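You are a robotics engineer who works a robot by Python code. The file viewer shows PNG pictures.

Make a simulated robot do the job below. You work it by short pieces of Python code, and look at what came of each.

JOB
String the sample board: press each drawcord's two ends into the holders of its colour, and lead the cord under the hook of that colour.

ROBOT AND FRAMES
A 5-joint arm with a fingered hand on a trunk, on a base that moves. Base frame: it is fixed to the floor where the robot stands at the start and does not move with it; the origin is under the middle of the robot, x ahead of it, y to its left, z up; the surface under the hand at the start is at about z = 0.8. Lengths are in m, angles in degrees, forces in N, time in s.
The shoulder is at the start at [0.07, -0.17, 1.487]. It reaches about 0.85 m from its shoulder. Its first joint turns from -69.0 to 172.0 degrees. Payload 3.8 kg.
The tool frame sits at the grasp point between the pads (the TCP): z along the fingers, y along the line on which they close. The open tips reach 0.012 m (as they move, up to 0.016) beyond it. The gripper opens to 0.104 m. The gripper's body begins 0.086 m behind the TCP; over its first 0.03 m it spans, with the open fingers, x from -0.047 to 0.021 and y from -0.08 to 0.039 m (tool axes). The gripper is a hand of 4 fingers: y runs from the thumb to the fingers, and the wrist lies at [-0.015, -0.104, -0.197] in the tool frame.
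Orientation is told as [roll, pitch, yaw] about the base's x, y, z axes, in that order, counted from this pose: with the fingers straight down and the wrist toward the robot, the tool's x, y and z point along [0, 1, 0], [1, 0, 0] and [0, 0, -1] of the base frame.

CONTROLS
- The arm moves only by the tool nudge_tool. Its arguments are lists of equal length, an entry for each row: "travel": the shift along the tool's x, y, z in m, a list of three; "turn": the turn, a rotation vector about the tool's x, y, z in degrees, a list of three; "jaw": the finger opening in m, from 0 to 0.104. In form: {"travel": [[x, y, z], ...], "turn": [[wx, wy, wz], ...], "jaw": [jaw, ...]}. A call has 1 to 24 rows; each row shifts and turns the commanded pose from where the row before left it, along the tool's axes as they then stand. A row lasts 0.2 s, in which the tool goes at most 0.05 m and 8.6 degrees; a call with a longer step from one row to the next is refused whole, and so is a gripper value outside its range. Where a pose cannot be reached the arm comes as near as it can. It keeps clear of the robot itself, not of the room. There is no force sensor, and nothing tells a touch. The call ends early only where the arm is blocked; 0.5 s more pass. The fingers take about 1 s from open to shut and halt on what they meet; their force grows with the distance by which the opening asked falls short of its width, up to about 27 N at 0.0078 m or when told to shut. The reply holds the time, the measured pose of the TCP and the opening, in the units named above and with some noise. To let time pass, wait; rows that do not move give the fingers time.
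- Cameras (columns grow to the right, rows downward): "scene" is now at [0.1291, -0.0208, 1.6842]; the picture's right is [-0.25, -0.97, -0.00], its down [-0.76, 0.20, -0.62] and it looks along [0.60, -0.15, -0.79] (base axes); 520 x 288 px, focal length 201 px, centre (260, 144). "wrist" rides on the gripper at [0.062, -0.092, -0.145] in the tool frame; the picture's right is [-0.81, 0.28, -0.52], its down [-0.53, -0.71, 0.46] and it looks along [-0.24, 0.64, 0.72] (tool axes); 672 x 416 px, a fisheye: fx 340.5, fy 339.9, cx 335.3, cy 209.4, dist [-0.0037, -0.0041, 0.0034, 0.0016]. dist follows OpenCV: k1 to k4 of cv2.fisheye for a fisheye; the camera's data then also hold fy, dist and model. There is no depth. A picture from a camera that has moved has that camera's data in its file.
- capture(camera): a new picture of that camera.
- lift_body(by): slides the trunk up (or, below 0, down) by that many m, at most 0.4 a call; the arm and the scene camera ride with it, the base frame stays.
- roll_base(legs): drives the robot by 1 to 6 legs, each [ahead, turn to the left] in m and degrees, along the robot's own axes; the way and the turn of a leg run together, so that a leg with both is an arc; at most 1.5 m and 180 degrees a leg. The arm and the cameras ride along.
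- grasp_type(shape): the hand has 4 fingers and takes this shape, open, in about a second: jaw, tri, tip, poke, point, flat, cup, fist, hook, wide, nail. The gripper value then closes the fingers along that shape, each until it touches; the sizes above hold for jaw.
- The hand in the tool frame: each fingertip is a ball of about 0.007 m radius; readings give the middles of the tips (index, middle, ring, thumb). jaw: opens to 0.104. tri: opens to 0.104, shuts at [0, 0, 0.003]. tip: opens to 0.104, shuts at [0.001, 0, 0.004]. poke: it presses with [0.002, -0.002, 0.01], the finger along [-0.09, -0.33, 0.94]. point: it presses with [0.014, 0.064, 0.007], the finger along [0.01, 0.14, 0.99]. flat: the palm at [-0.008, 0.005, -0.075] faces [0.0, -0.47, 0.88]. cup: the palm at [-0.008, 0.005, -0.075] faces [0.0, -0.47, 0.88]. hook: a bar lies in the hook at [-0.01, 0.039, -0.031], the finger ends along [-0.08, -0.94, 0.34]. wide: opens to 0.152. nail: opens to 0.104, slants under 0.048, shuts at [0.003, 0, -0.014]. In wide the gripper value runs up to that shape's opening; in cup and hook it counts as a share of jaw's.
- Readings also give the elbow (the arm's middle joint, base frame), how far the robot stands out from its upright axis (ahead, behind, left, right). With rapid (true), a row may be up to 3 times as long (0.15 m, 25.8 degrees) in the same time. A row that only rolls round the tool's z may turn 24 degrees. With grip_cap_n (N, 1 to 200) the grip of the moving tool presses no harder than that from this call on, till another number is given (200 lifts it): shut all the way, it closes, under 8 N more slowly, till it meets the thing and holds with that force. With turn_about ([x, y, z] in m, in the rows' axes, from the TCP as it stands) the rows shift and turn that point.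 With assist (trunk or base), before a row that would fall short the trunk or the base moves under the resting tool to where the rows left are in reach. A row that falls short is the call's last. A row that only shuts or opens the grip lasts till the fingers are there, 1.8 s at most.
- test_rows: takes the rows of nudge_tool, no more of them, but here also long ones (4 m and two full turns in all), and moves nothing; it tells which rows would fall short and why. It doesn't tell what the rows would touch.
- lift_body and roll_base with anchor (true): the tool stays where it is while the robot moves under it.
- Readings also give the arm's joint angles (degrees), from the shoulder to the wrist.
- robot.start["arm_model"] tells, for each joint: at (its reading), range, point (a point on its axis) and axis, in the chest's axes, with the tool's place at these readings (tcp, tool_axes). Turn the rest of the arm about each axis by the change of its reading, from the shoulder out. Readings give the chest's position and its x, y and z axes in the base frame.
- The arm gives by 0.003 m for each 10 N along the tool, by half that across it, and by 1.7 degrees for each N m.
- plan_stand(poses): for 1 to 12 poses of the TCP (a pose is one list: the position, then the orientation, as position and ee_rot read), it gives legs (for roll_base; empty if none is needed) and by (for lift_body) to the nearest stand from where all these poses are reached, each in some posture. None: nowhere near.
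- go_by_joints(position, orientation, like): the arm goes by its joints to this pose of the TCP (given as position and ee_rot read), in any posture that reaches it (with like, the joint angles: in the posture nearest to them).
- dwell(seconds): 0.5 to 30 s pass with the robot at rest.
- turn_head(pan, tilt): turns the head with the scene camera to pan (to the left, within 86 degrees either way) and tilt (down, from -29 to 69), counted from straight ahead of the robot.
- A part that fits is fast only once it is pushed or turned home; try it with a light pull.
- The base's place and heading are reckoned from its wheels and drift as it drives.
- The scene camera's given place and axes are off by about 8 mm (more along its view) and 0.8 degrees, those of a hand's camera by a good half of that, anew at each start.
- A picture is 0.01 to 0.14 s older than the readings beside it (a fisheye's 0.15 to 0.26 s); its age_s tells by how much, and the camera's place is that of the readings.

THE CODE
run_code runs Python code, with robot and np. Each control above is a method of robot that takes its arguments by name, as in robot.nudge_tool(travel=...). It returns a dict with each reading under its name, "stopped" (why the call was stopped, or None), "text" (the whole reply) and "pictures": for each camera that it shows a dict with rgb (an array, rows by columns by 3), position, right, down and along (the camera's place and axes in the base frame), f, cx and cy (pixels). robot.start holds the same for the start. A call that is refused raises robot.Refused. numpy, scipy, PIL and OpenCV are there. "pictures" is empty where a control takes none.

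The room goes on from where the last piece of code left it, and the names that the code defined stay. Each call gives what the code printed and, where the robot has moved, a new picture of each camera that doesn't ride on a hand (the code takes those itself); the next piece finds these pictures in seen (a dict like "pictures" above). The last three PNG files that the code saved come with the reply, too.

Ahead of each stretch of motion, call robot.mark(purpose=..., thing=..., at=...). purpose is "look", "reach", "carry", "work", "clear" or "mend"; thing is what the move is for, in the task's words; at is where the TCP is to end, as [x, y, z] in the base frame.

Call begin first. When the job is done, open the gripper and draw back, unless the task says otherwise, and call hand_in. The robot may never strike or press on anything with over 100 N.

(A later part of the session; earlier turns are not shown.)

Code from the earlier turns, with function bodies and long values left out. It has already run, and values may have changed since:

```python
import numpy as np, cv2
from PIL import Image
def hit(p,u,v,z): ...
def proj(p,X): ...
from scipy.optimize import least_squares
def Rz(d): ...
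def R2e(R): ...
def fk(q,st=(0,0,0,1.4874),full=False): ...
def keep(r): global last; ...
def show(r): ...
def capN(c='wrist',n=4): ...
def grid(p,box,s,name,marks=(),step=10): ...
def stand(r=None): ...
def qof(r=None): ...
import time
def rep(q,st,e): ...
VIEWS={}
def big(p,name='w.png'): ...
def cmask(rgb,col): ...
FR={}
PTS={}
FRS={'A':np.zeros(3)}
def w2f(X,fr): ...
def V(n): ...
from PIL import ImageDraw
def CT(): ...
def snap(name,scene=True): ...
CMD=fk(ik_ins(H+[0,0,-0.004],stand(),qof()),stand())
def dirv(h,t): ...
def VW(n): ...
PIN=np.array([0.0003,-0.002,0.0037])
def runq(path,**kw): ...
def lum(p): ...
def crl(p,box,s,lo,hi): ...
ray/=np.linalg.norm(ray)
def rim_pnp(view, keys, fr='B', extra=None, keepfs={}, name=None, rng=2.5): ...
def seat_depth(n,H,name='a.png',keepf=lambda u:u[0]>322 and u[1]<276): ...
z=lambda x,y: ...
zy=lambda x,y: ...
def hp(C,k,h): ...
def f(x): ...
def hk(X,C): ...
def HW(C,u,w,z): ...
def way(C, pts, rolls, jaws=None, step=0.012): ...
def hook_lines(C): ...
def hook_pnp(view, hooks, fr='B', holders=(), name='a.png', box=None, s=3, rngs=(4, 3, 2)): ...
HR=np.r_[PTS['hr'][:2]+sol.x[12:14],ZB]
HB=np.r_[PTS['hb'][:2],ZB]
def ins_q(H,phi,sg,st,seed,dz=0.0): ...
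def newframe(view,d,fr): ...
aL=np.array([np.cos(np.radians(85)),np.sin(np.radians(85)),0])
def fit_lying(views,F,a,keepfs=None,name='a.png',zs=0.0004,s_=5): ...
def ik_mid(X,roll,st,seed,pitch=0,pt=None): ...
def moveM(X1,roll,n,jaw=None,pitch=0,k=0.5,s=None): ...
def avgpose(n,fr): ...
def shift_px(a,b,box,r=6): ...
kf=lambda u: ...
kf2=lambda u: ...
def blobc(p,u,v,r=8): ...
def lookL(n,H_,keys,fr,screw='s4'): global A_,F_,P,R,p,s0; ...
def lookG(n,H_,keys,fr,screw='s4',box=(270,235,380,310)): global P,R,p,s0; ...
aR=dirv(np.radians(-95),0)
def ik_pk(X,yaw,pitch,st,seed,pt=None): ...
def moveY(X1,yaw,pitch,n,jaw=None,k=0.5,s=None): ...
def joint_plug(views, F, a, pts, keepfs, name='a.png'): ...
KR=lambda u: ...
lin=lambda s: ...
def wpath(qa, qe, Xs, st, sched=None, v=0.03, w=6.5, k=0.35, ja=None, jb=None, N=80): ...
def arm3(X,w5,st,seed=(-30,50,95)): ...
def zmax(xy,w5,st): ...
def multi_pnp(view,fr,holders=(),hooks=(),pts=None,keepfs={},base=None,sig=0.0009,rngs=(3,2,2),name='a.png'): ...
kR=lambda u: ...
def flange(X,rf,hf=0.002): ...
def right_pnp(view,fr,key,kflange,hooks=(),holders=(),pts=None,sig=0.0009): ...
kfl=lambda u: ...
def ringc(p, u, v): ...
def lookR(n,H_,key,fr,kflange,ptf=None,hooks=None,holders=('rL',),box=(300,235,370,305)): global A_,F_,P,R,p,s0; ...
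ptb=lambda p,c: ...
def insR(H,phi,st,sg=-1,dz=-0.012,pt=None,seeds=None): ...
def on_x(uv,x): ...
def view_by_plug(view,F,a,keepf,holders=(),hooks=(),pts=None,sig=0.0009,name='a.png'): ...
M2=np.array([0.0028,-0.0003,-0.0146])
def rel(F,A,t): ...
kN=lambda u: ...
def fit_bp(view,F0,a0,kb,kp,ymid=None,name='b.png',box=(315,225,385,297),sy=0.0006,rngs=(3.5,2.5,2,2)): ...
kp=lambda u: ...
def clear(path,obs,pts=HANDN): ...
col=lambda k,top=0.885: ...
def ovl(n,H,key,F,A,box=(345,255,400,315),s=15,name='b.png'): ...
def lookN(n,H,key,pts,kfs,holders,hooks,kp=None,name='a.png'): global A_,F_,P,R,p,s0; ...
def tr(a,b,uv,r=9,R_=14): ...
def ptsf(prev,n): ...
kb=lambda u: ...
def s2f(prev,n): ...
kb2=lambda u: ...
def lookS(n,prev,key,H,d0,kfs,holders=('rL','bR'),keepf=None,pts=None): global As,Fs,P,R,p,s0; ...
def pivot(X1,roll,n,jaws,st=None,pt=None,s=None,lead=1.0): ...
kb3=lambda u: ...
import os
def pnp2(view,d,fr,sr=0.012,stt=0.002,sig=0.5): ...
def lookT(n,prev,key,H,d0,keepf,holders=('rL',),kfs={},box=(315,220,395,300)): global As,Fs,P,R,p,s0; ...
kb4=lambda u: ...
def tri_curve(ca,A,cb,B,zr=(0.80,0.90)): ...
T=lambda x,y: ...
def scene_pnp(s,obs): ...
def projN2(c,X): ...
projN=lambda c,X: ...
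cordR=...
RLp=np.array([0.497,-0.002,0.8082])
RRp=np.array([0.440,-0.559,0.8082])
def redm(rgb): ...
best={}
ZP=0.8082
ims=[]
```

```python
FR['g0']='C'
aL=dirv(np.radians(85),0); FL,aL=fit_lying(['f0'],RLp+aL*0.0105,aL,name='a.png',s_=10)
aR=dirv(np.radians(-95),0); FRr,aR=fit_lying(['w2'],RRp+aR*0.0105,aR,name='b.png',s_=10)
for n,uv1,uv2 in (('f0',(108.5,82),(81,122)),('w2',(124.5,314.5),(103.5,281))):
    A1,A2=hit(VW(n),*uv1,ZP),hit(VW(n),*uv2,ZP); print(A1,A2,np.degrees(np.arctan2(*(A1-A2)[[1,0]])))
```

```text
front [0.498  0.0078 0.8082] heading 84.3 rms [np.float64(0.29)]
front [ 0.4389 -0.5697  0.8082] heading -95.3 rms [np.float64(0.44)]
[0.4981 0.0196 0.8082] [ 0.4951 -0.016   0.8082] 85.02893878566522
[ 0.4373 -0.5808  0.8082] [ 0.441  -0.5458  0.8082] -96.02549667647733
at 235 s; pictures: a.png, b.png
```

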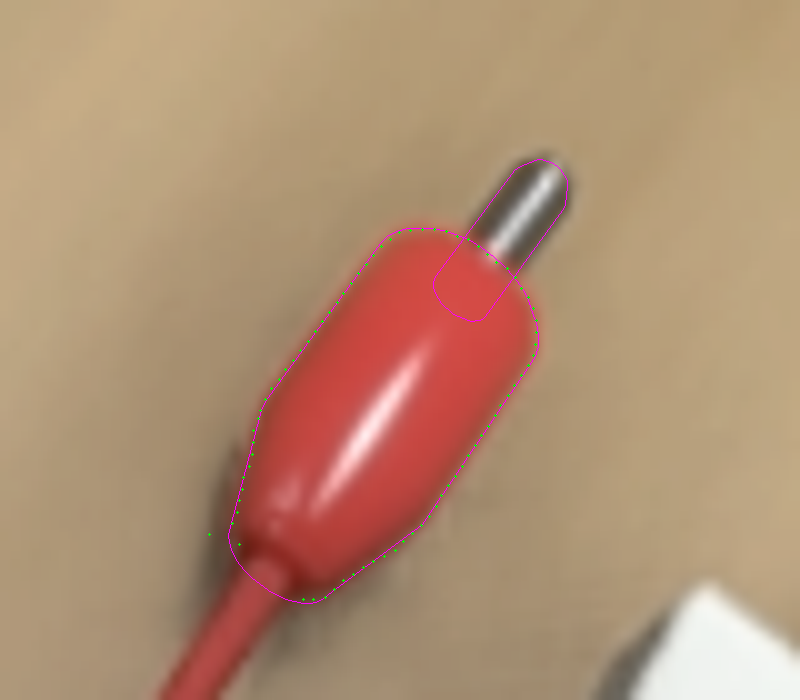

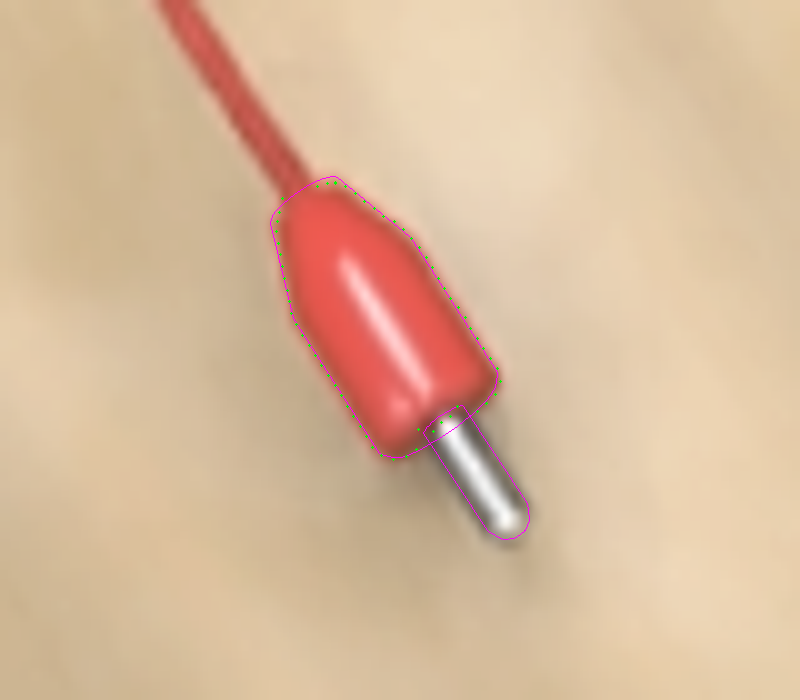

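```python
def okq(q,st,m=0):
    J=fk(q,st,True)[2]
    return q[0]>=-62+m and q[1]>=(-10 if q[0]>0 else 0)+m and 10+m<=q[2]<=134-m and J[2][2]>=0.91 and abs(q[3])<=105-m and not(q[3]<=-90 and abs(q[4]+14)<25) and abs(q[4])<160 and q[1]<80
SEEDS=[(-40,35,102,-21,8),(-10,20,110,-60,-40),(0,0,96,-46,-66),(-30,50,100,-60,0),(-50,70,100,-40,-30),(-30,35,60,40,90),(10,10,70,-20,80),(-20,25,95,-36,68)]
def pkall(X,yaw,st,seeds=SEEDS):
    out={}
    for sd in seeds:
        try: q=ik_pk(X,yaw,0,st,np.array(sd,float)); out[tuple(np.round(q/4))]=q
        except AssertionError: pass
    return list(out.values())
def rollall(X,roll,st,seeds=SEEDS,pt=None):
    out={}
    for sd in seeds:
        try: q=ik_mid(X,roll,st,np.array(sd,float),pt=M2 if pt is None else pt); out[tuple(np.round(q/4))]=q
        except AssertionError: pass
    return list(out.values())
XL=np.array([0.472,-0.001,0.8085]); XR=np.array([0.443,-0.548,0.8085]); HRL=w2f(PTS['rL'],'C'); HRR=w2f(PTS['rR'],'C')
def arc(st,d,t):
    h=np.radians(st[2]); tt=np.radians(t); ch=d*(np.sinc(tt/2/np.pi)); return (st[0]+ch*np.cos(h+tt/2),st[1]+ch*np.sin(h+tt/2),st[2]+t)
t0=time.time()
for b in [(0.089,-0.305,47),(-0.013,-0.414,47),(-0.05,-0.355,47),(-0.10,-0.36,30),(-0.1,-0.3,47)]:
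    print('---',b)
    for h in (1.48,1.35,1.22):
        s_=b+(h,)
        for nm,X,ro in (('Lpick',XL,32),('Lins',HRL+[0,0,0.012],-58),('Rpick',XR,-32),('Rins',HRR+[0,0,0.012],58)):
            print(h,nm,[(np.round(q).astype(int).tolist(),int(R2e(fk(q,s_)[1])[2]),okq(q,s_)) for q in rollall(X,ro,s_) if q[0]>-64 and q[1]>-15])
print(time.time()-t0)
```

```text
--- (0.089, -0.305, 47)
1.48 Lpick [([5, -5, 49, -6, 39], 17, np.True_)]
1.48 Lins [([2, -1, 52, 10, -71], 96, np.True_)]
1.48 Rpick [([-43, 28, 54, 36, -18], 82, np.True_), ([-20, 24, 67, -88, 103], -67, np.True_)]
1.48 Rins []
1.35 Lpick [([-7, -8, 91, -37, 36], 18, np.False_)]
1.35 Lins [([-9, -2, 93, -20, -72], 96, np.False_)]
1.35 Rpick [([-40, 34, 108, -103, 98], -48, np.True_)]
1.35 Rins [([-31, 48, 55, 44, 114], 6, np.True_)]
1.22 Lpick [([-6, -10, 116, -64, 32], 20, np.False_)]
1.22 Lins [([-8, -3, 119, -46, -73], 96, np.False_)]
1.22 Rpick []
1.22 Rins [([-43, 72, 61, 65, 119], 36, np.True_)]
--- (-0.013, -0.414, 47)
1.48 Lpick []
1.48 Lins []
1.48 Rpick [([-31, 28, 65, 11, -13], 73, np.True_)]
1.48 Rins []
1.35 Lpick [([21, -5, 56, -30, 39], 18, np.True_)]
1.35 Lins [([18, -1, 61, -14, -71], 96, np.True_)]
1.35 Rpick [([-54, 54, 92, 14, -6], 100, np.True_)]
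1.35 Rins [([-14, 41, 62, 13, 115], -12, np.True_)]
1.22 Lpick [([19, -7, 86, -58, 38], 19, np.True_)]
1.22 Lins [([17, -2, 89, -41, -71], 96, np.False_)]
1.22 Rpick []
1.22 Rins [([-29, 66, 77, 22, 132], 7, np.True_)]
--- (-0.05, -0.355, 47)
1.48 Lpick []
1.48 Lins []
1.48 Rpick [([-29, 33, 54, 19, -6], 69, np.True_)]
1.48 Rins []
1.35 Lpick [([16, 0, 64, -33, 46], 11, np.True_)]
1.35 Lins [([15, 5, 65, -15, -64], 91, np.True_)]
1.35 Rpick [([-53, 58, 78, 28, -3], 101, np.True_), ([-17, 37, 89, -103, 83], -45, np.True_)]
1.35 Rins [([-10, 44, 50, 19, 118], -17, np.True_)]
1.22 Lpick [([15, 0, 92, -60, 46], 11, np.False_)]
1.22 Lins [([14, 6, 93, -42, -63], 91, np.False_)]
1.22 Rpick []
1.22 Rins [([-27, 67, 64, 30, 134], 2, np.True_)]
--- (-0.1, -0.36, 30)
1.48 Lpick []
1.48 Lins []
1.48 Rpick [([-7, 24, 55, -5, -13], 44, np.True_)]
1.48 Rins []
1.35 Lpick []
1.35 Lins []
1.35 Rpick [([-22, 37, 94, -32, 3], 42, np.True_)]
1.35 Rins [([18, 25, 43, 0, 96], -38, np.True_)]
1.22 Lpick [([30, -14, 66, -51, 30], 13, np.False_)]
1.22 Lins [([30, -11, 67, -33, -80], 88, np.False_)]
1.22 Rpick [([-40, 72, 117, -37, 35], 51, np.True_), ([-23, 50, 119, -69, 27], 23, np.True_)]
1.22 Rins [([8, 34, 81, -31, 107], -41, np.True_)]
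--- (-0.1, -0.3, 47)
1.48 Lpick []
1.48 Lins []
1.48 Rpick [([-20, 35, 37, 24, 2], 59, np.True_)]
1.48 Rins []
1.35 Lpick [([14, 7, 66, -33, 55], 4, np.True_)]
1.35 Lins [([16, 12, 63, -14, -57], 86, np.True_)]
1.35 Rpick [([-26, 45, 88, -81, 74], -23, np.True_), ([-48, 58, 64, 35, 4], 92, np.True_)]
1.35 Rins [([0, 44, 32, 22, 120], -28, np.True_)]
1.22 Lpick [([13, 8, 94, -60, 57], 2, np.False_)]
1.22 Lins [([14, 15, 91, -41, -53], 84, np.False_)]
1.22 Rpick []
1.22 Rins [([-22, 65, 55, 27, 138], -10, np.True_)]
18.159718990325928
at 235 s; pictures: none, as the robot has not moved
```

```python
def solve_stand(poses,b0,seeds,hs,wb=1.0):
    n=len(poses)
    def f(x):
        b=x[:3]; r=[(b[:2]-[0.089,-0.305])*wb*2,[(b[2]-47)*0.005*wb,max(0,b[0]-0.09)*100]]
        for i,(X,pt,ro,sr,yw,sy) in enumerate(poses):
            h=x[3+6*i]; q=x[4+6*i:9+6*i]; P_,R_,J=fk(q,(b[0],b[1],b[2],h),True); e=R2e(R_)
            r.append((P_+R_@pt-X)*1000); r.append([e[1]/0.3,(e[0]-ro)/sr,0 if yw is None else (e[2]-yw)/sy])
            pen=lambda v:max(0,v)
            r.append([pen(-56-q[0]),pen(4-q[1]),pen(q[1]-72),pen(q[2]-128),pen(25-q[2]),pen(abs(q[3])-95),pen(0.925-J[2][2])*300,pen(h-1.46)*300,(h-hs[i])*2])
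        return np.concatenate(r)
    x=np.r_[b0,np.concatenate([np.r_[h,s_] for h,s_ in zip(hs,seeds)])].astype(float)
    r=least_squares(f,x,x_scale=np.r_[0.1,0.1,10,np.tile([0.1,10,10,10,10,10],n)],max_nfev=60); x=r.x; print('cost',round(r.cost,2),'base',x[:3].round(3))
    for i in range(n): s_=(*x[:3],x[3+6*i]); print('  h',round(s_[3],3),rep(x[4+6*i:9+6*i],s_,0))
    return x
PL=[(XL,M2,33,3,-4,3),(HRL+[0,0,0.012],M2,-57,1,None,1)]
PR=[(XR,M2,-32,3,-7,3),(HRR+[0,0,0.012],M2,58,1,None,1)]
PH=[(HW(HR,-10,-31,7.4),PIN,-33,5,68,15)]
sL=[(14,7,66,-33,55),(16,12,63,-14,-57)]; sR=[(-26,45,88,-70,60),(0,44,40,22,120)]; sH=[(0,15,80,-30,-23)]
t0=time.time()
x1=solve_stand(PL+PR+PH,(-0.1,-0.3,47),sL+sR+sH,[1.35]*5)
x2=solve_stand(PL,(-0.1,-0.3,47),sL,[1.35]*2)
x3=solve_stand(PR+PH,(-0.1,-0.3,47),sR+sH,[1.35]*3); print(time.time()-t0)
```

```text
cost 0.19 base [-0.098 -0.248 53.601]
  h 1.239 q[  0  22 102 -58  78] e[33  0 -4] elbow[ 0.2  -0.34  0.92] wrist z 0.95 
  h 1.365 q[  3  23  70 -12 -42] e[-57   0  88] elbow[ 0.22 -0.33  1.06] wrist z 0.96 
  h 1.343 q[-53  57  90 -60  90] e[-32   0  -7] elbow[ 0.23 -0.56  1.21] wrist z 0.97 
  h 1.251 q[-17  60  25  49 135] e[ 58   0 -10] elbow[ 0.3  -0.48  1.08] wrist z 0.92 
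  h 1.452 q[ -9  30  65 -15  -6] e[-34   0  64] elbow[ 0.21 -0.41  1.16] wrist z 1.00 
cost 0.09 base [-0.078 -0.178 35.833]
  h 1.364 q[  4   4  77 -33  53] e[33  0 -4] elbow[ 0.13 -0.26  1.03] wrist z 0.95 
  h 1.375 q[  8   8  69 -13 -59] e[-57   0  79] elbow[ 0.17 -0.27  1.05] wrist z 0.96 
cost 0.04 base [-0.018 -0.323 48.07 ]
  h 1.266 q[-56  63 122 -88  91] e[-32   0  -7] elbow[ 0.3  -0.67  1.15] wrist z 0.97 
  h 1.35 q[-17  47  46  31 120] e[ 58   0 -10] elbow[ 0.31 -0.58  1.12] wrist z 0.92 
  h 1.352 q[-12  22 100 -43 -18] e[-33   0  68] elbow[ 0.23 -0.5   1.04] wrist z 1.00 
4.584296464920044
at 235 s; pictures: none, as the robot has not moved
```

```python
def solve_arc(poses,dt0,seeds,hs,b0=(0.089,-0.305,47.)):
    n=len(poses)
    def f(x):
        b=arc(b0,x[0],x[1]); r=[[x[0]*1.5,x[1]*0.004]]
        for i,(X,pt,ro,sr,yw,sy) in enumerate(poses):
            h=x[2+6*i]; q=x[3+6*i:8+6*i]; P_,R_,J=fk(q,(b[0],b[1],b[2],h),True); e=R2e(R_)
            r.append((P_+R_@pt-X)*1000); r.append([e[1]/0.3,(e[0]-ro)/sr,0 if yw is None else (e[2]-yw)/sy])
            pen=lambda v:max(0,v)
            r.append([pen(-56-q[0]),pen((4 if q[0]<5 else -8)-q[1]),pen(q[1]-72),pen(q[2]-128),pen(25-q[2]),pen(abs(q[3])-95),pen(0.925-J[2][2])*300,pen(h-1.46)*300,(h-hs[i])*2])
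        return np.concatenate(r)
    x=np.r_[dt0,np.concatenate([np.r_[h,s_] for h,s_ in zip(hs,seeds)])].astype(float)
    r=least_squares(f,x,x_scale=np.r_[0.1,10,np.tile([0.1,10,10,10,10,10],n)],max_nfev=80); x=r.x; b=arc(b0,x[0],x[1]); print('cost',round(r.cost,2),'leg',x[:2].round(3),'base',np.round(b,3))
    for i in range(n): s_=(*b,x[2+6*i]); print('  h',round(s_[3],3),rep(x[3+6*i:8+6*i],s_,0))
    return x
for dt in ((-0.2,0),(-0.2,-30),(-0.25,20)):
    solve_arc(PR+PH,dt,sR+sH,[1.3,1.35,1.35])
solve_arc(PL+PR+PH,(-0.2,0),sL+sR+sH,[1.35]*5)
```

```text
cost 0.13 leg [-0.184 28.147] base [ 0.001 -0.464 75.147]
  h 1.311 q[-56  45 118 -95 102] e[-31   0  -7] elbow[ 0.37 -0.68  1.15] wrist z 0.97 
  h 1.238 q[-33  61  25  80 123] e[58  0 41] elbow[ 0.45 -0.58  1.08] wrist z 0.92 
  h 1.244 q[-23  52 119 -69  29] e[-33   0  68] elbow[ 0.42 -0.56  1.04] wrist z 1.00 
cost 0.13 leg [-0.184 28.147] base [ 0.001 -0.464 75.147]
  h 1.311 q[-56  45 118 -95 102] e[-31   0  -7] elbow[ 0.37 -0.68  1.15] wrist z 0.97 
  h 1.238 q[-33  61  25  80 123] e[58  0 41] elbow[ 0.45 -0.58  1.08] wrist z 0.92 
  h 1.244 q[-23  52 119 -69  29] e[-33   0  68] elbow[ 0.42 -0.56  1.04] wrist z 1.00 
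cost 0.13 leg [-0.184 28.147] base [ 0.001 -0.464 75.147]
  h 1.311 q[-56  45 118 -95 102] e[-31   0  -7] elbow[ 0.37 -0.68  1.15] wrist z 0.97 
  h 1.238 q[-33  61  25  80 123] e[58  0 41] elbow[ 0.45 -0.58  1.08] wrist z 0.92 
  h 1.244 q[-23  52 119 -69  29] e[-33   0  68] elbow[ 0.42 -0.56  1.04] wrist z 1.00 
cost 10.5 leg [-0.393 38.78 ] base [-0.065 -0.658 85.78 ]
  h 1.138 q[ 39  28  58 -55  80] e[36  0  9] elbow[ 0.29 -0.4   0.92] wrist z 0.95 
  h 1.254 q[ 37  31  36 -16 -42] e[-57   0 102] elbow[ 0.3  -0.41  1.04] wrist z 0.96 
  h 1.384 q[-23  36  86 -95  86] e[-32   0  -7] elbow[ 0.3  -0.69  1.12] wrist z 0.97 
  h 1.219 q[-23  64  25  61 135] e[58  0 33] elbow[ 0.41 -0.66  1.07] wrist z 0.92 
  h 1.292 q[  8  39  76 -56  11] e[-33   0  68] elbow[ 0.33 -0.55  1.04] wrist z 1.00
at 235 s; pictures: none, as the robot has not moved
```

```python
ims=[]
for n in ('h1','h2','h6','f1'):
    v=VIEWS[n]; print(n,v['w'],(v['tips'][[0,3]]*1e3).round(1).tolist()); ct=CT()
    grid(v,(300,150,440,350),3,'t.png',[proj(ct,v['tips'][0]),proj(ct,v['tips'][3])],20); ims.append(np.array(Image.open('t.png')))
Image.fromarray(np.hstack(ims)).save('a.png'); os.remove('t.png')
for k in ('c1','c2','c3','c4'): print(k,PTS.get(k))
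def onplane(u,v,x=0.004):
    d=ray(ct,u,v); o=ct['position']; return (o+d*(x-o[0])/d[0])*1e3
grid(VIEWS['h6'],(320,150,440,270),8,'b.png',[proj(ct,VIEWS['h6']['tips'][0])])
```

```text
h1 0.0364 [[2.0, 21.3, -14.2], [1.9, -24.0, -15.2]]
h2 0.0209 [[3.5, 17.9, -13.7], [2.4, -17.8, -15.3]]
h6 0.0096 [[3.2, 12.1, -14.2], [1.8, -12.7, -14.5]]
f1 0.0293 [[0.7, 21.1, 4.3], [0.3, -22.2, 2.9]]
c1 [ 0.7495 -0.0225  0.8142]
c2 [ 0.7103 -0.4899  0.8142]
c3 [ 0.4813 -0.4713  0.8142]
c4 [ 0.5207 -0.0033  0.8142]
at 235 s; pictures: a.png, b.png
```

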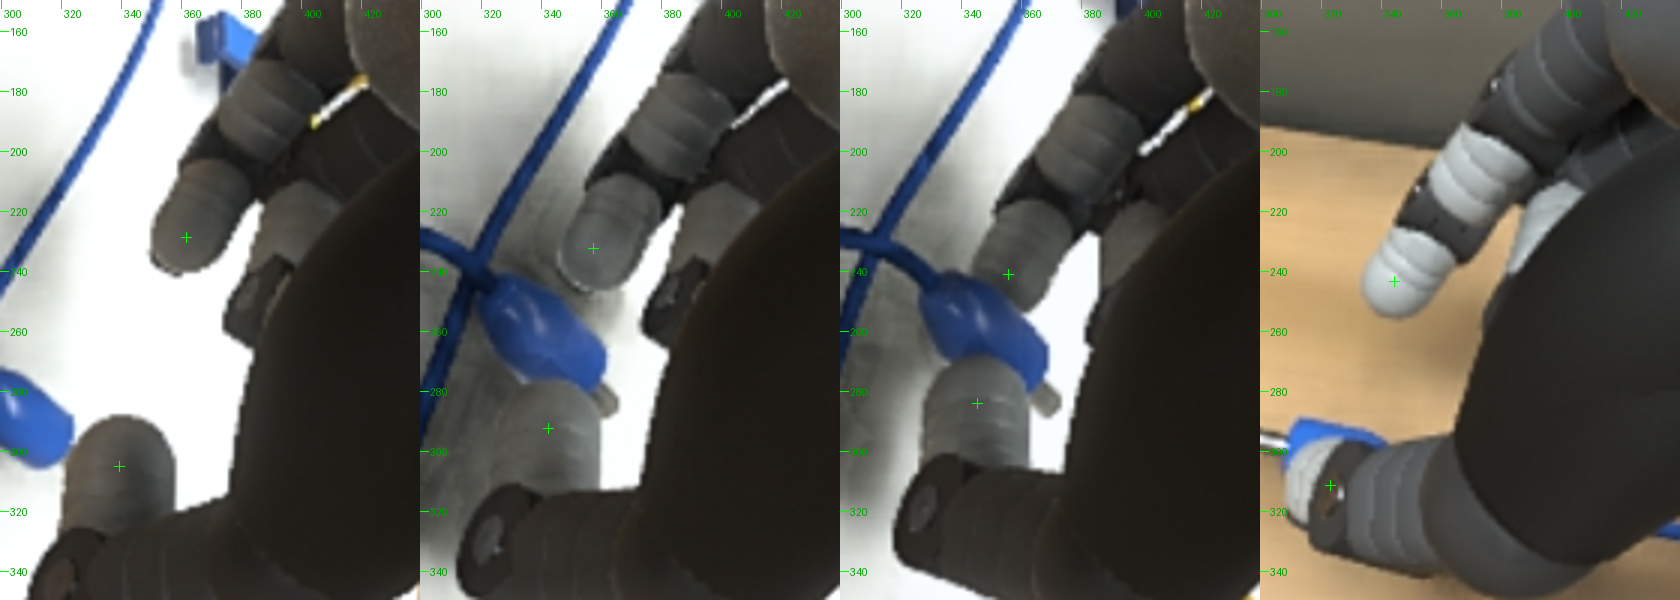

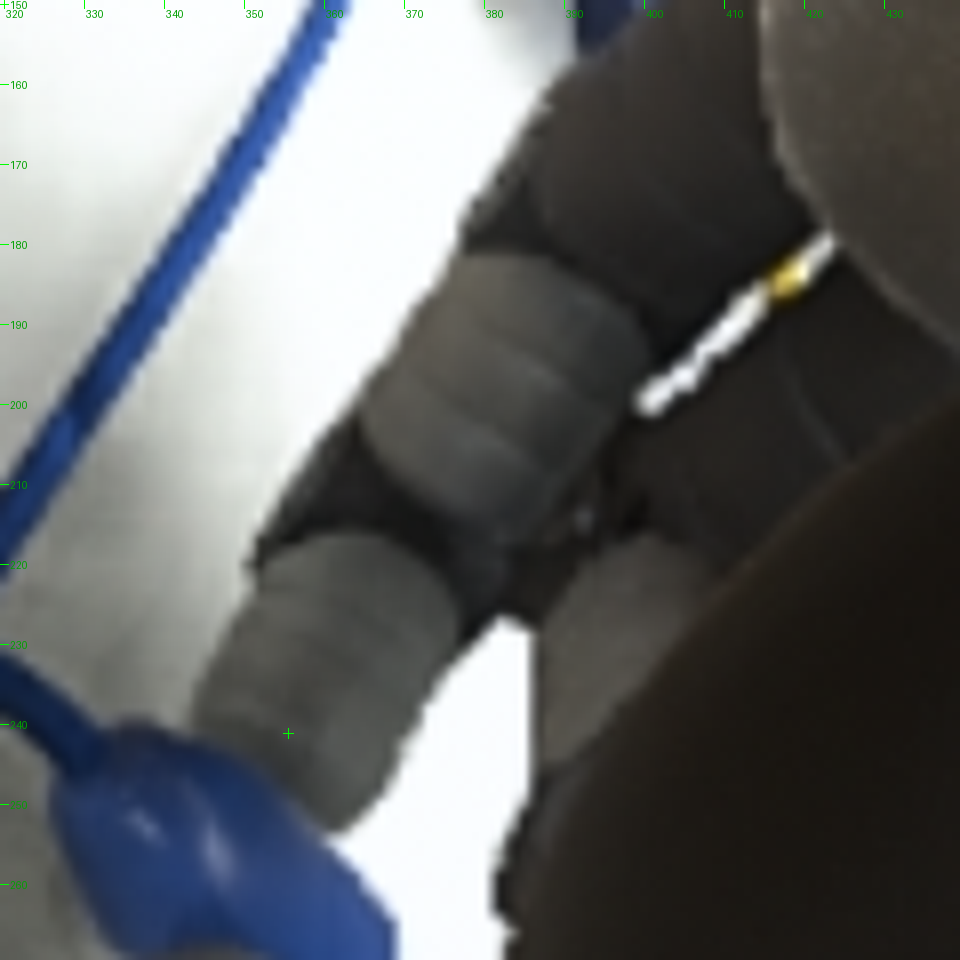

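```python
for nm,pts in (('nail shut',[(355.5,241),(367,218),(390,183)]),('nail .02',[(357.5,232),(369,209),(393,175)]),('tip .029',[(344.5,243),(359,221),(383,189)])):
    for x in (0.003,0.0045,0.006): print(nm,x,[onplane(u,v,x).round(0).tolist() for u,v in pts])
print('thumb')
for x in (0.0,0.002,0.004): print(x,onplane(332,320,x).round(0))
```

```text
nail shut 0.003 [[3.0, 13.0, -14.0], [3.0, 25.0, -19.0], [3.0, 42.0, -33.0]]
nail shut 0.0045 [[4.0, 10.0, -17.0], [4.0, 23.0, -22.0], [4.0, 38.0, -36.0]]
nail shut 0.006 [[6.0, 8.0, -20.0], [6.0, 20.0, -25.0], [6.0, 35.0, -38.0]]
nail .02 0.003 [[3.0, 19.0, -13.0], [3.0, 32.0, -18.0], [3.0, 47.0, -34.0]]
nail .02 0.0045 [[4.0, 16.0, -16.0], [4.0, 29.0, -21.0], [4.0, 44.0, -37.0]]
nail .02 0.006 [[6.0, 14.0, -19.0], [6.0, 26.0, -24.0], [6.0, 40.0, -39.0]]
tip .029 0.003 [[3.0, 17.0, -1.0], [3.0, 28.0, -10.0], [3.0, 41.0, -27.0]]
tip .029 0.0045 [[4.0, 15.0, -5.0], [4.0, 25.0, -14.0], [4.0, 38.0, -30.0]]
tip .029 0.006 [[6.0, 12.0, -8.0], [6.0, 22.0, -17.0], [6.0, 35.0, -33.0]]
thumb
0.0 [  0. -29.  -9.]
0.002 [  2. -31. -13.]
0.004 [  4. -33. -17.]
at 235 s; pictures: none, as the robot has not moved
```

```python
XL=np.array([0.477,-0.001,0.8085])
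PL=[(XL,M2,32,3,14,5),(HRL+[0,0,0.012],M2,-58,1,None,1)]
PR=[(XR,M2,-32,3,-7,3),(HRR+[0,0,0.012],M2,58,1,None,1)]
x=solve_arc(PL+PR+PH,(-0.2,25),sL+sR+sH,[1.3]*5)
for d,t in ((-0.2,15),(-0.22,22),(-0.25,20),(-0.25,30)):
    b=arc((0.089,-0.305,47.),d,t); print('---',d,t,np.round(b,3))
    for h in (1.42,1.36,1.30,1.24):
        s_=b+(h,); o=[]
        for nm,X,ro,sd in (('Lp',XL,32,[sL[0]]),('Li',HRL+[0,0,0.012],-58,[sL[1]]),('Rp',XR,-32,[(-50,45,110,-90,100)]),('Ri',HRR+[0,0,0.012],58,[(-25,55,35,60,125)])):
            o.append((nm,[(np.round(q).astype(int).tolist(),int(R2e(fk(q,s_)[1])[2]),bool(okq(q,s_))) for q in rollall(X,ro,s_,sd)]))
        print(h,o)
```

```text
cost 0.11 leg [-0.184 28.235] base [ 0.001 -0.464 75.235]
  h 1.231 q[  7  23  95 -60  78] e[32  0 14] elbow[ 0.33 -0.41  0.92] wrist z 0.95 
  h 1.314 q[  0  29  81 -20 -37] e[-58   0 108] elbow[ 0.35 -0.45  1.02] wrist z 0.95 
  h 1.311 q[-56  45 118 -95 102] e[-31   0  -7] elbow[ 0.37 -0.68  1.15] wrist z 0.97 
  h 1.229 q[-34  62  25  82 123] e[58  0 43] elbow[ 0.46 -0.58  1.08] wrist z 0.92 
  h 1.243 q[-23  52 119 -69  29] e[-33   0  68] elbow[ 0.43 -0.56  1.04] wrist z 1.00 
--- -0.2 15 [-0.027 -0.467 62.   ]
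1.42 [('Lp', []), ('Li', [([31, 10, 21, 12, -60], 101, True)]), ('Rp', [([-15, 29, 76, -99, 95], -46, True)]), ('Ri', [([3, 37, 10, 43, 111], -9, True)])]
1.36 [('Lp', [([24, 7, 49, -26, 55], 18, True)]), ('Li', [([19, 12, 55, -10, -57], 101, True)]), ('Rp', [([-24, 34, 95, -106, 90], -34, False)]), ('Ri', [([-16, 46, 41, 35, 119], 2, True)])]
1.3 [('Lp', [([20, 8, 67, -41, 56], 17, True)]), ('Li', [([16, 13, 72, -24, -55], 100, True)]), ('Rp', [([-34, 41, 113, -107, 86], -19, False)]), ('Ri', [([-25, 55, 50, 39, 125], 12, True)])]
1.24 [('Lp', [([20, 8, 80, -53, 57], 16, True)]), ('Li', [([16, 15, 84, -36, -54], 99, True)]), ('Rp', [([-50, 57, 130, -101, 87], 3, True)]), ('Ri', [([-30, 65, 52, 49, 129], 24, True)])]
--- -0.22 22 [-0.027 -0.49  69.   ]
1.42 [('Lp', []), ('Li', [([29, 15, 21, 13, -55], 103, True)]), ('Rp', [([-22, 30, 80, -96, 95], -34, True)]), ('Ri', [])]
1.36 [('Lp', [([23, 12, 49, -26, 62], 18, True)]), ('Li', [([17, 18, 55, -9, -50], 103, True)]), ('Rp', [([-32, 36, 99, -101, 91], -23, True)]), ('Ri', [([-15, 47, 28, 47, 120], 8, True)])]
1.3 [('Lp', [([19, 14, 67, -41, 64], 17, True)]), ('Li', [([14, 20, 72, -23, -47], 102, True)]), ('Rp', [([-43, 45, 116, -101, 89], -7, True)]), ('Ri', [([-25, 55, 38, 51, 125], 20, True)])]
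1.24 [('Lp', [([18, 15, 80, -54, 66], 15, True)]), ('Li', [([13, 23, 84, -36, -45], 100, True)]), ('Rp', [([-62, 64, 131, -96, 98], 11, True)]), ('Ri', [([-30, 64, 41, 61, 128], 31, True)])]
--- -0.25 20 [-0.046 -0.514 67.   ]
1.42 [('Lp', []), ('Li', []), ('Rp', [([-13, 29, 73, -98, 93], -40, True)]), ('Ri', [])]
1.36 [('Lp', [([35, 10, 29, -17, 58], 18, True)]), ('Li', [([27, 15, 41, -4, -55], 101, True)]), ('Rp', [([-22, 35, 94, -104, 88], -28, True)]), ('Ri', [([-12, 46, 34, 36, 120], 3, True)])]
1.3 [('Lp', [([27, 11, 55, -36, 60], 17, True)]), ('Li', [([22, 17, 61, -20, -52], 101, True)]), ('Rp', [([-33, 43, 112, -105, 83], -12, False)]), ('Ri', [([-22, 55, 45, 39, 126], 13, True)])]
1.24 [('Lp', [([26, 13, 70, -50, 62], 15, True)]), ('Li', [([21, 19, 75, -33, -50], 99, True)]), ('Rp', [([-53, 61, 129, -96, 87], 13, True)]), ('Ri', [([-28, 64, 48, 48, 131], 24, True)])]
--- -0.25 30 [-0.027 -0.523 77.   ]
1.42 [('Lp', []), ('Li', []), ('Rp', [([-28, 31, 84, -92, 96], -23, True)]), ('Ri', [])]
1.36 [('Lp', [([23, 18, 46, -25, 69], 18, True)]), ('Li', [([16, 25, 52, -7, -43], 106, True)]), ('Rp', [([-39, 38, 102, -96, 93], -12, True)]), ('Ri', [([-11, 46, 10, 58, 121], 11, False)])]
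1.3 [('Lp', [([18, 20, 65, -40, 73], 16, True)]), ('Li', [([11, 28, 70, -21, -39], 105, True)]), ('Rp', [([-51, 48, 118, -97, 94], 1, True)]), ('Ri', [([-23, 54, 24, 62, 125], 25, True)])]
1.24 [('Lp', [([17, 22, 78, -54, 76], 13, True)]), ('Li', [([10, 31, 82, -34, -35], 102, True)]), ('Rp', []), ('Ri', [([-29, 62, 27, 71, 127], 36, True)])]
at 235 s; pictures: none, as the robot has not moved
```

```python
sc=[(n,v) for n,v in VIEWS.items() if v.get('model')!='fisheye']
seenk=set(); L=[]
for n,v in [('start',robot.start['pictures']['scene'])]+sc:
    k=tuple(np.round(v['along'],1))+tuple(np.round(v['position'][:2],1))
    if k not in seenk: seenk.add(k); L.append((n,v)); print(n,np.round(v['position'],2),np.round(v['along'],2))
b=arc((0.089,-0.305,47.),-0.22,22); B=Rz(b[2]); fp=[np.r_[b[:2],0]+B@np.array([x_,y_,0]) for x_,y_ in ((0.308,0.3),(0.308,-0.3),(-0.272,-0.3),(-0.272,0.3),(0.308,0.3))]
print(np.round(fp,2))
ims=[]
for n,v in L[:4]:
    im=Image.fromarray((255*(v['rgb']/255.)**0.6).astype(np.uint8)).resize((780,432)); d=ImageDraw.Draw(im)
    for A_1,A_2 in zip(fp,fp[1:]):
        pts=[A_1+(A_2-A_1)*t for t in np.linspace(0,1,20)]; pts=[tuple(proj(v,X)*1.5) for X in pts if (X-v['position'])@np.array(v['along'])>0.1]
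        if len(pts)>1: d.line(pts,fill=(0,255,0))
    ims.append(np.array(im))
while len(ims)<4: ims.append(ims[0]*0)
Image.fromarray(np.vstack([np.hstack(ims[:2]),np.hstack(ims[2:4])])).save('a.png')
```

```text
start [ 0.13 -0.02  1.68] [ 0.6  -0.15 -0.79]
w2s [ 0.22 -0.28  1.68] [ 0.62  0.05 -0.79]
a7s [ 0.21 -0.28  1.29] [ 0.62  0.05 -0.78]
b1s [ 0.2  -0.24  1.45] [ 0.57  0.24 -0.79]
f0s [ 0.19 -0.22  1.46] [ 0.52  0.33 -0.79]
[[-0.2  -0.1   0.  ]
 [ 0.36 -0.31  0.  ]
 [ 0.16 -0.85  0.  ]
 [-0.4  -0.64  0.  ]
 [-0.2  -0.1   0.  ]]
at 235 s; pictures: a.png
```

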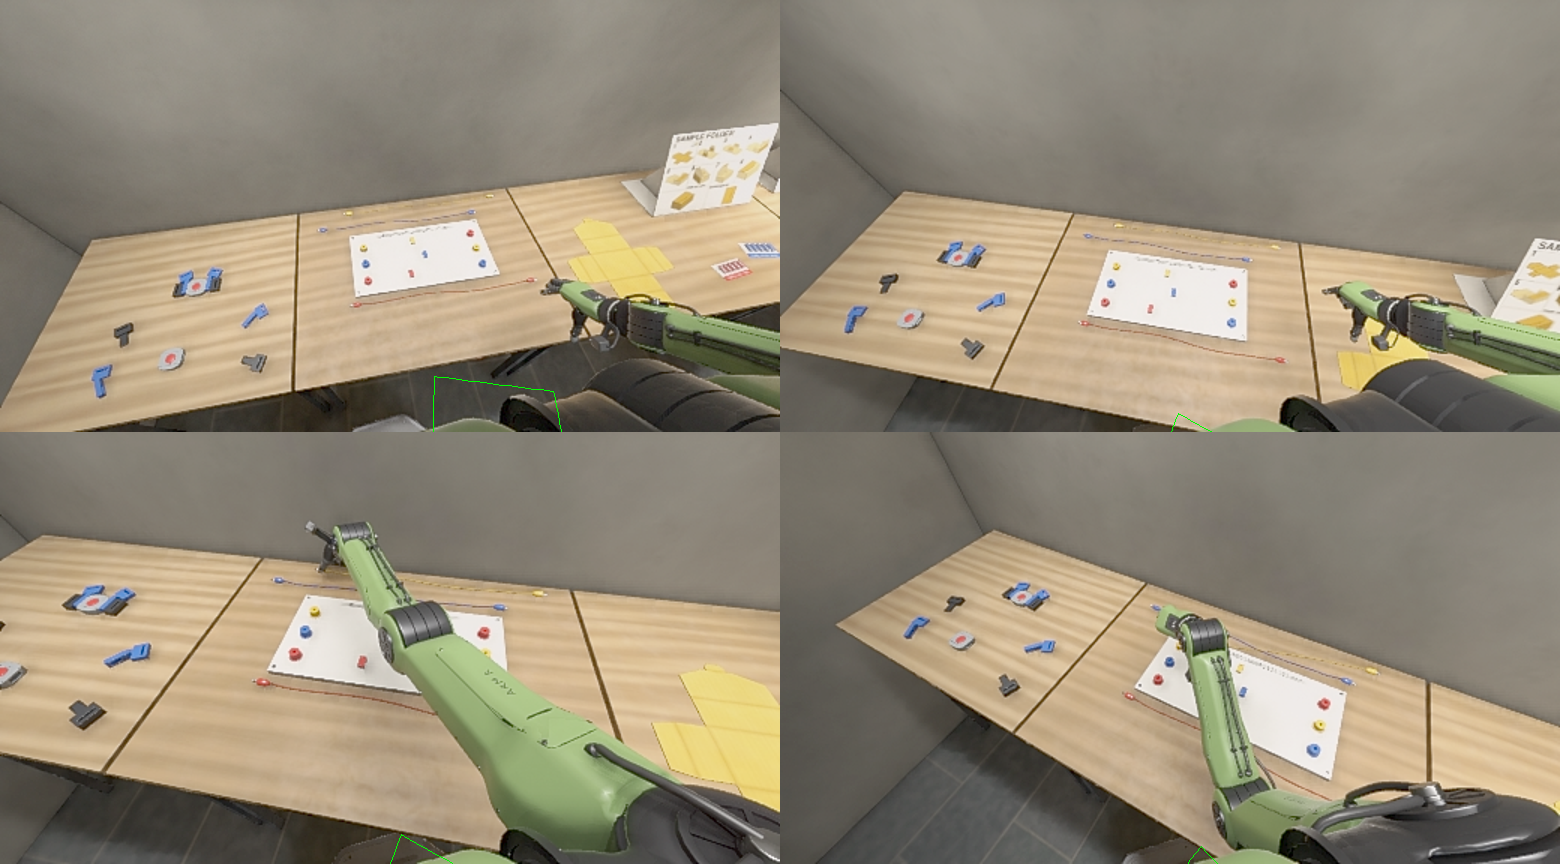

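```python
st=stand(); qa=qof(); P0,R0=fk(qa,st); Xp=P0+R0@M2; q=qa; path=[]
for d,ro,j in (([0,0,0],52,0.018),([0.0005,-0.008,0.001],52,0.021),([0.002,-0.022,0.004],52,0.024),([0.004,-0.034,0.016],52,0.028),([0.006,-0.038,0.04],52,0.03),([0.008,-0.036,0.066],52,0.03),([0.009,-0.033,0.082],52,0.03)):
    q=ik_mid(Xp+d,ro,st,q,pt=M2); path.append((*fk(q,st),j)); print(rep(q,st,0))
print(clear(path,[col('yR'),cordR]).round(3))
```

```text
q[-40  38  64  39  98] e[52  0 10] elbow[ 0.31 -0.62  1.19] wrist z 0.94 
q[-40  39  63  41  98] e[52  0 10] elbow[ 0.31 -0.62  1.19] wrist z 0.94 
q[-41  40  60  44  98] e[52  0 11] elbow[ 0.32 -0.62  1.19] wrist z 0.94 
q[-42  42  60  46  99] e[52  0 13] elbow[ 0.33 -0.63  1.2 ] wrist z 0.95 
q[-46  46  63  48 100] e[52  0 18] elbow[ 0.34 -0.64  1.22] wrist z 0.98 
q[-49  52  67  50 101] e[52  0 25] elbow[ 0.36 -0.65  1.25] wrist z 1.00 
q[-51  55  69  52 101] e[52  0 29] elbow[ 0.37 -0.66  1.26] wrist z 1.02 
[[0.829 0.027 0.014]
 [0.83  0.029 0.02 ]
 [0.833 0.036 0.029]
 [0.845 0.043 0.038]
 [0.869 0.043 0.044]
 [0.895 0.047 0.057]
 [0.911 0.056 0.068]]
at 235 s; pictures: none, as the robot has not moved
```

```python
robot.mark(purpose='clear',thing='blue drawcord, right end',at=[round(float(x),3) for x in path[-1][0]])
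r=runq(path); JAW=0.03
p=snap('i0'); avgpose('i0','C'); big(p,'w.png')
```

```text
t 237.0 P [0.5319, -0.458, 0.9129] e [52.1, 0.1, 29.5] w 0.03 q [-51.4, 55.7, 69.2, 51.6, 101.2] base [0.0902, -0.3044, 47.0] h 1.4082 stopped None
i0 reading - camera-derived TCP (mm) [-1.0159 -0.4871  0.693 ] deg [-0.0625  0.0376 -0.1552]
at 237 s; pictures: scene, w.png
```

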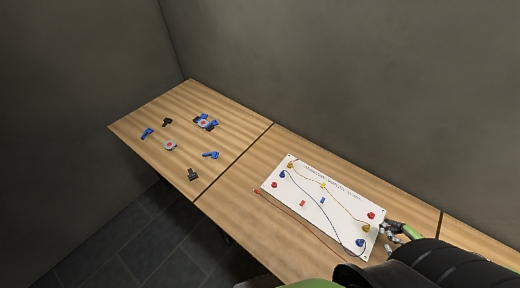

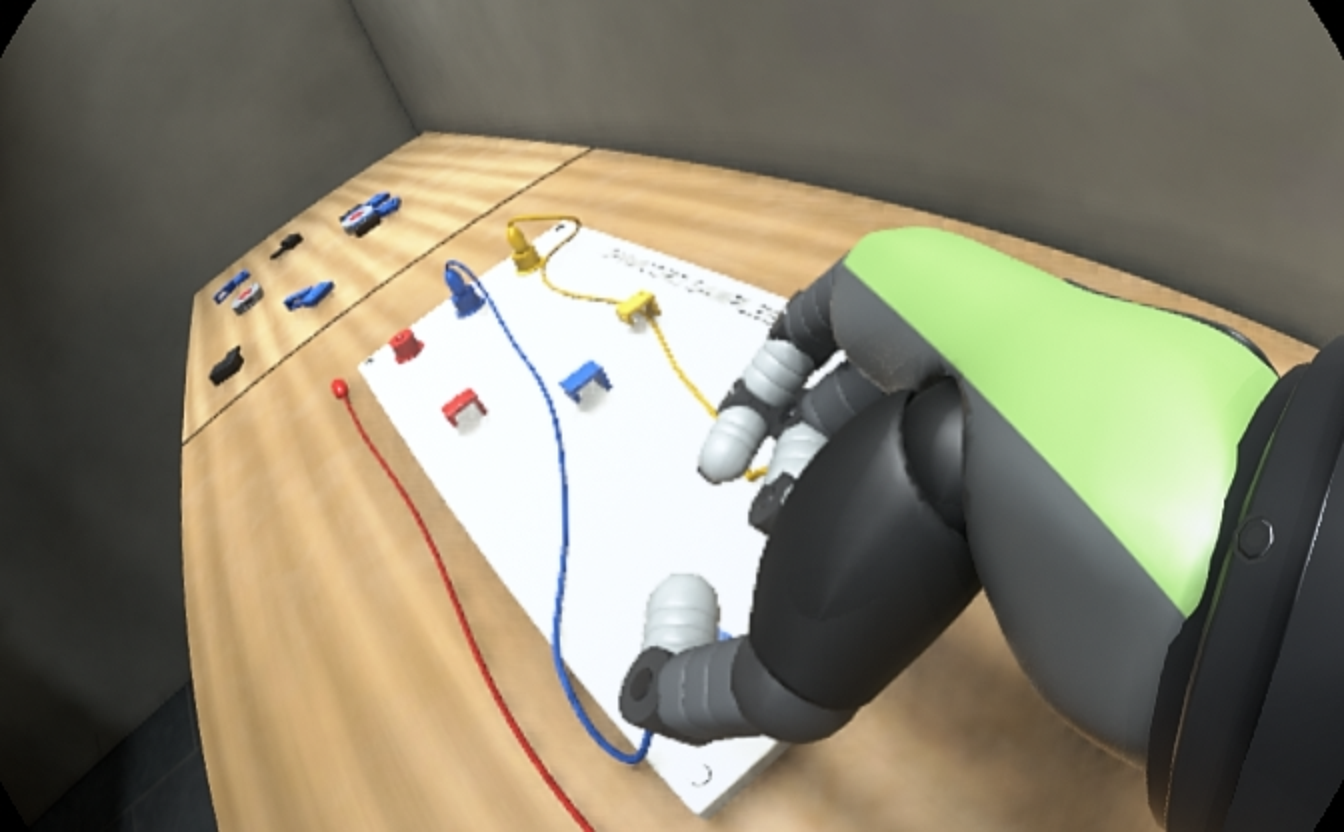

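```python
robot.mark(purpose='look',thing='floor behind the robot',at=[round(float(x),3) for x in CMD[0]])
r=keep(robot.turn_head(pan=-86,tilt=55)); v=capN('scene'); VIEWS['fl']=v
im=Image.fromarray((255*(v['rgb']/255.)**0.6).astype(np.uint8)).resize((1560,864),Image.BICUBIC); d=ImageDraw.Draw(im)
for A_1,A_2 in zip(fp,fp[1:]):
    pts=[A_1+(A_2-A_1)*t for t in np.linspace(0,1,20)]; pts=[tuple(proj(v,X)*3) for X in pts if (X-v['position'])@np.array(v['along'])>0.1]
    if len(pts)>1: d.line(pts,fill=(0,255,0))
im.save('a.png')
```

```text
at 239 s; pictures: scene, a.png
```

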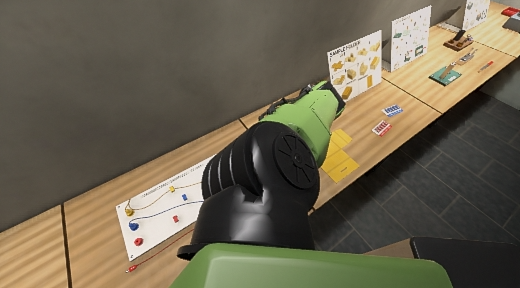

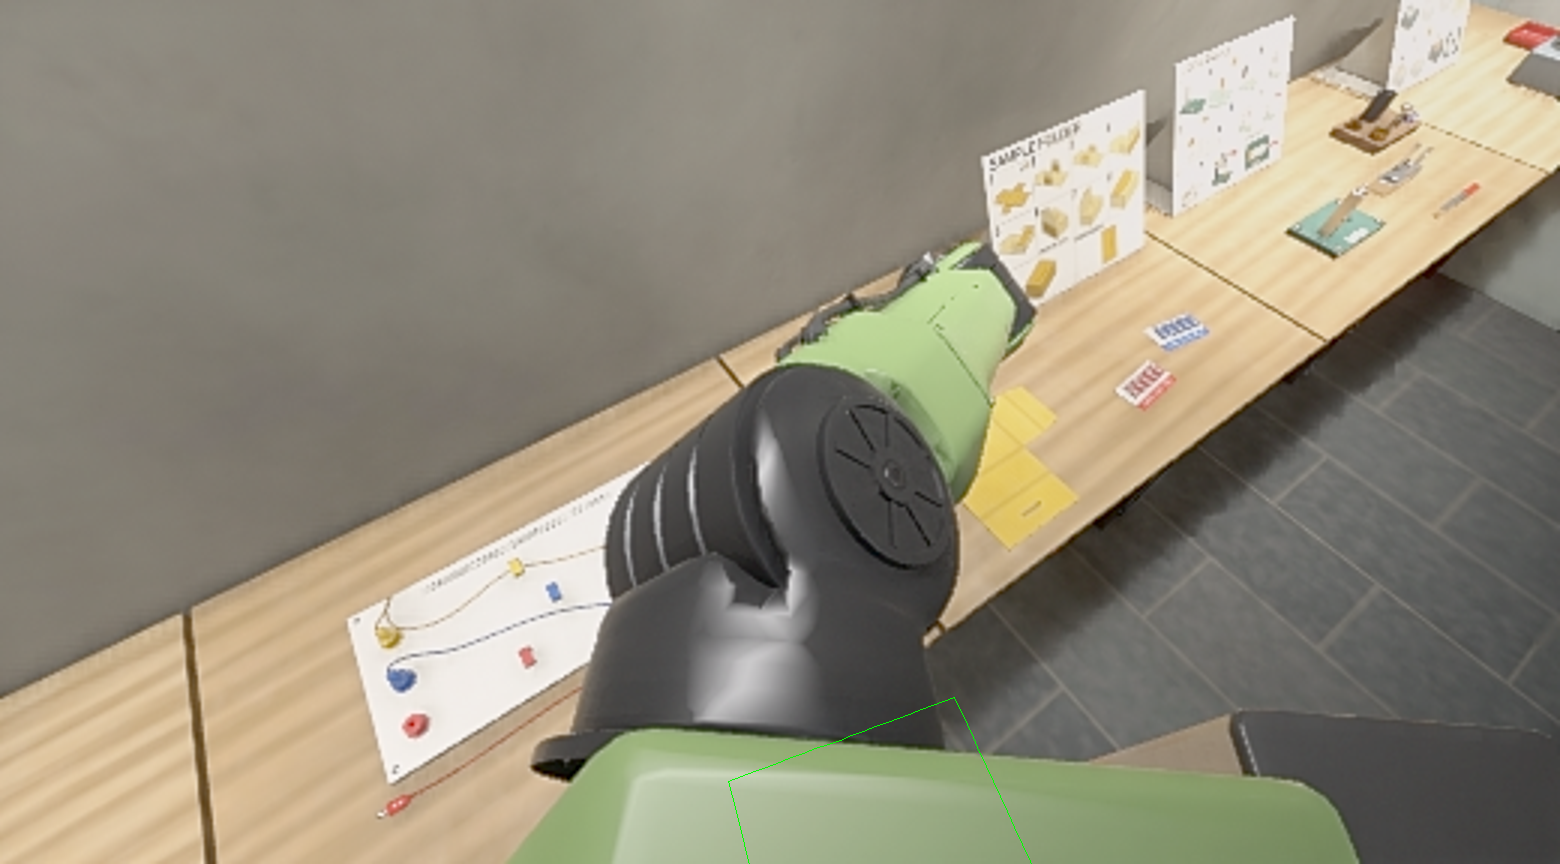

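```python
robot.mark(purpose='reach',thing='blue cord, to lead it under the blue hook',at=[round(float(x),3) for x in HW(HB,-54,-31,8)])
r=keep(robot.roll_base(legs=[[-0.22,22]])); show(r)
r=keep(robot.turn_head(pan=-38,tilt=48)); show(r); print(last['stands out'])
CMD=fk(qof(),stand()); p=snap('i1'); big(p,'w.png'); Image.fromarray(VIEWS['i1s']['rgb']).resize((1560,864),Image.BICUBIC).save('s.png')
FRS['D']=FRS['C'].copy(); avgpose('i1','D'); c=VW('i1'); print({k:proj(c,PTS[k]).round(1) for k in PTS})
```

```text
t 240.8 P [0.4422, -0.465, 0.9106] e [52.2, 0.0, 51.5] w 0.03 q [-51.3, 55.6, 69.0, 51.7, 101.2] base [-0.0268, -0.4881, 69.1] h 1.4087 stopped None
t 242.4 P [0.4428, -0.4634, 0.9131] e [52.2, 0.0, 51.5] w 0.03 q [-51.3, 55.6, 69.0, 51.7, 101.2] base [-0.0268, -0.4881, 69.1] h 1.4073 stopped None
[0.272, 0.272, 0.309, 0.618]
i1 reading - camera-derived TCP (mm) [ 0.0452 -0.433   1.7726] deg [ 0.0103  0.0643 -0.0872]
{'bL': array([362.2,  81.6]), 'bR': array([452.9, 249.8]), 'c1': array([414.9,  60.6]), 'c2': array([632.5, 199.5]), 'c3': array([432.3, 328.6]), 'c4': array([303.3, 105.5]), 'hb': array([417.7, 126.4]), 'hr': array([355.9, 126.7]), 'hy': array([447. , 100.9]), 'pbL': array([414.4,  46.9]), 'pbR': array([649.4, 185.4]), 'prL': array([292.5, 113.7]), 'prR': array([441.3, 460.7]), 'pyL': array([463.5,  48.1]), 'pyR': array([739.9, 214.4]), 'rL': array([328.7,  95.5]), 'rR': array([564.3, 187.1]), 's1': array([412.6,  63. ]), 's2': array([619.5, 196.7]), 'yL': array([394.3,  69.3]), 'yR': array([514.3, 216.6]), 'tyL': array([456.7,  44.7]), 's4': array([309.8, 104.3]), 's3': array([438.6, 310.3])}
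at 242 s; pictures: scene, w.png, s.png
```

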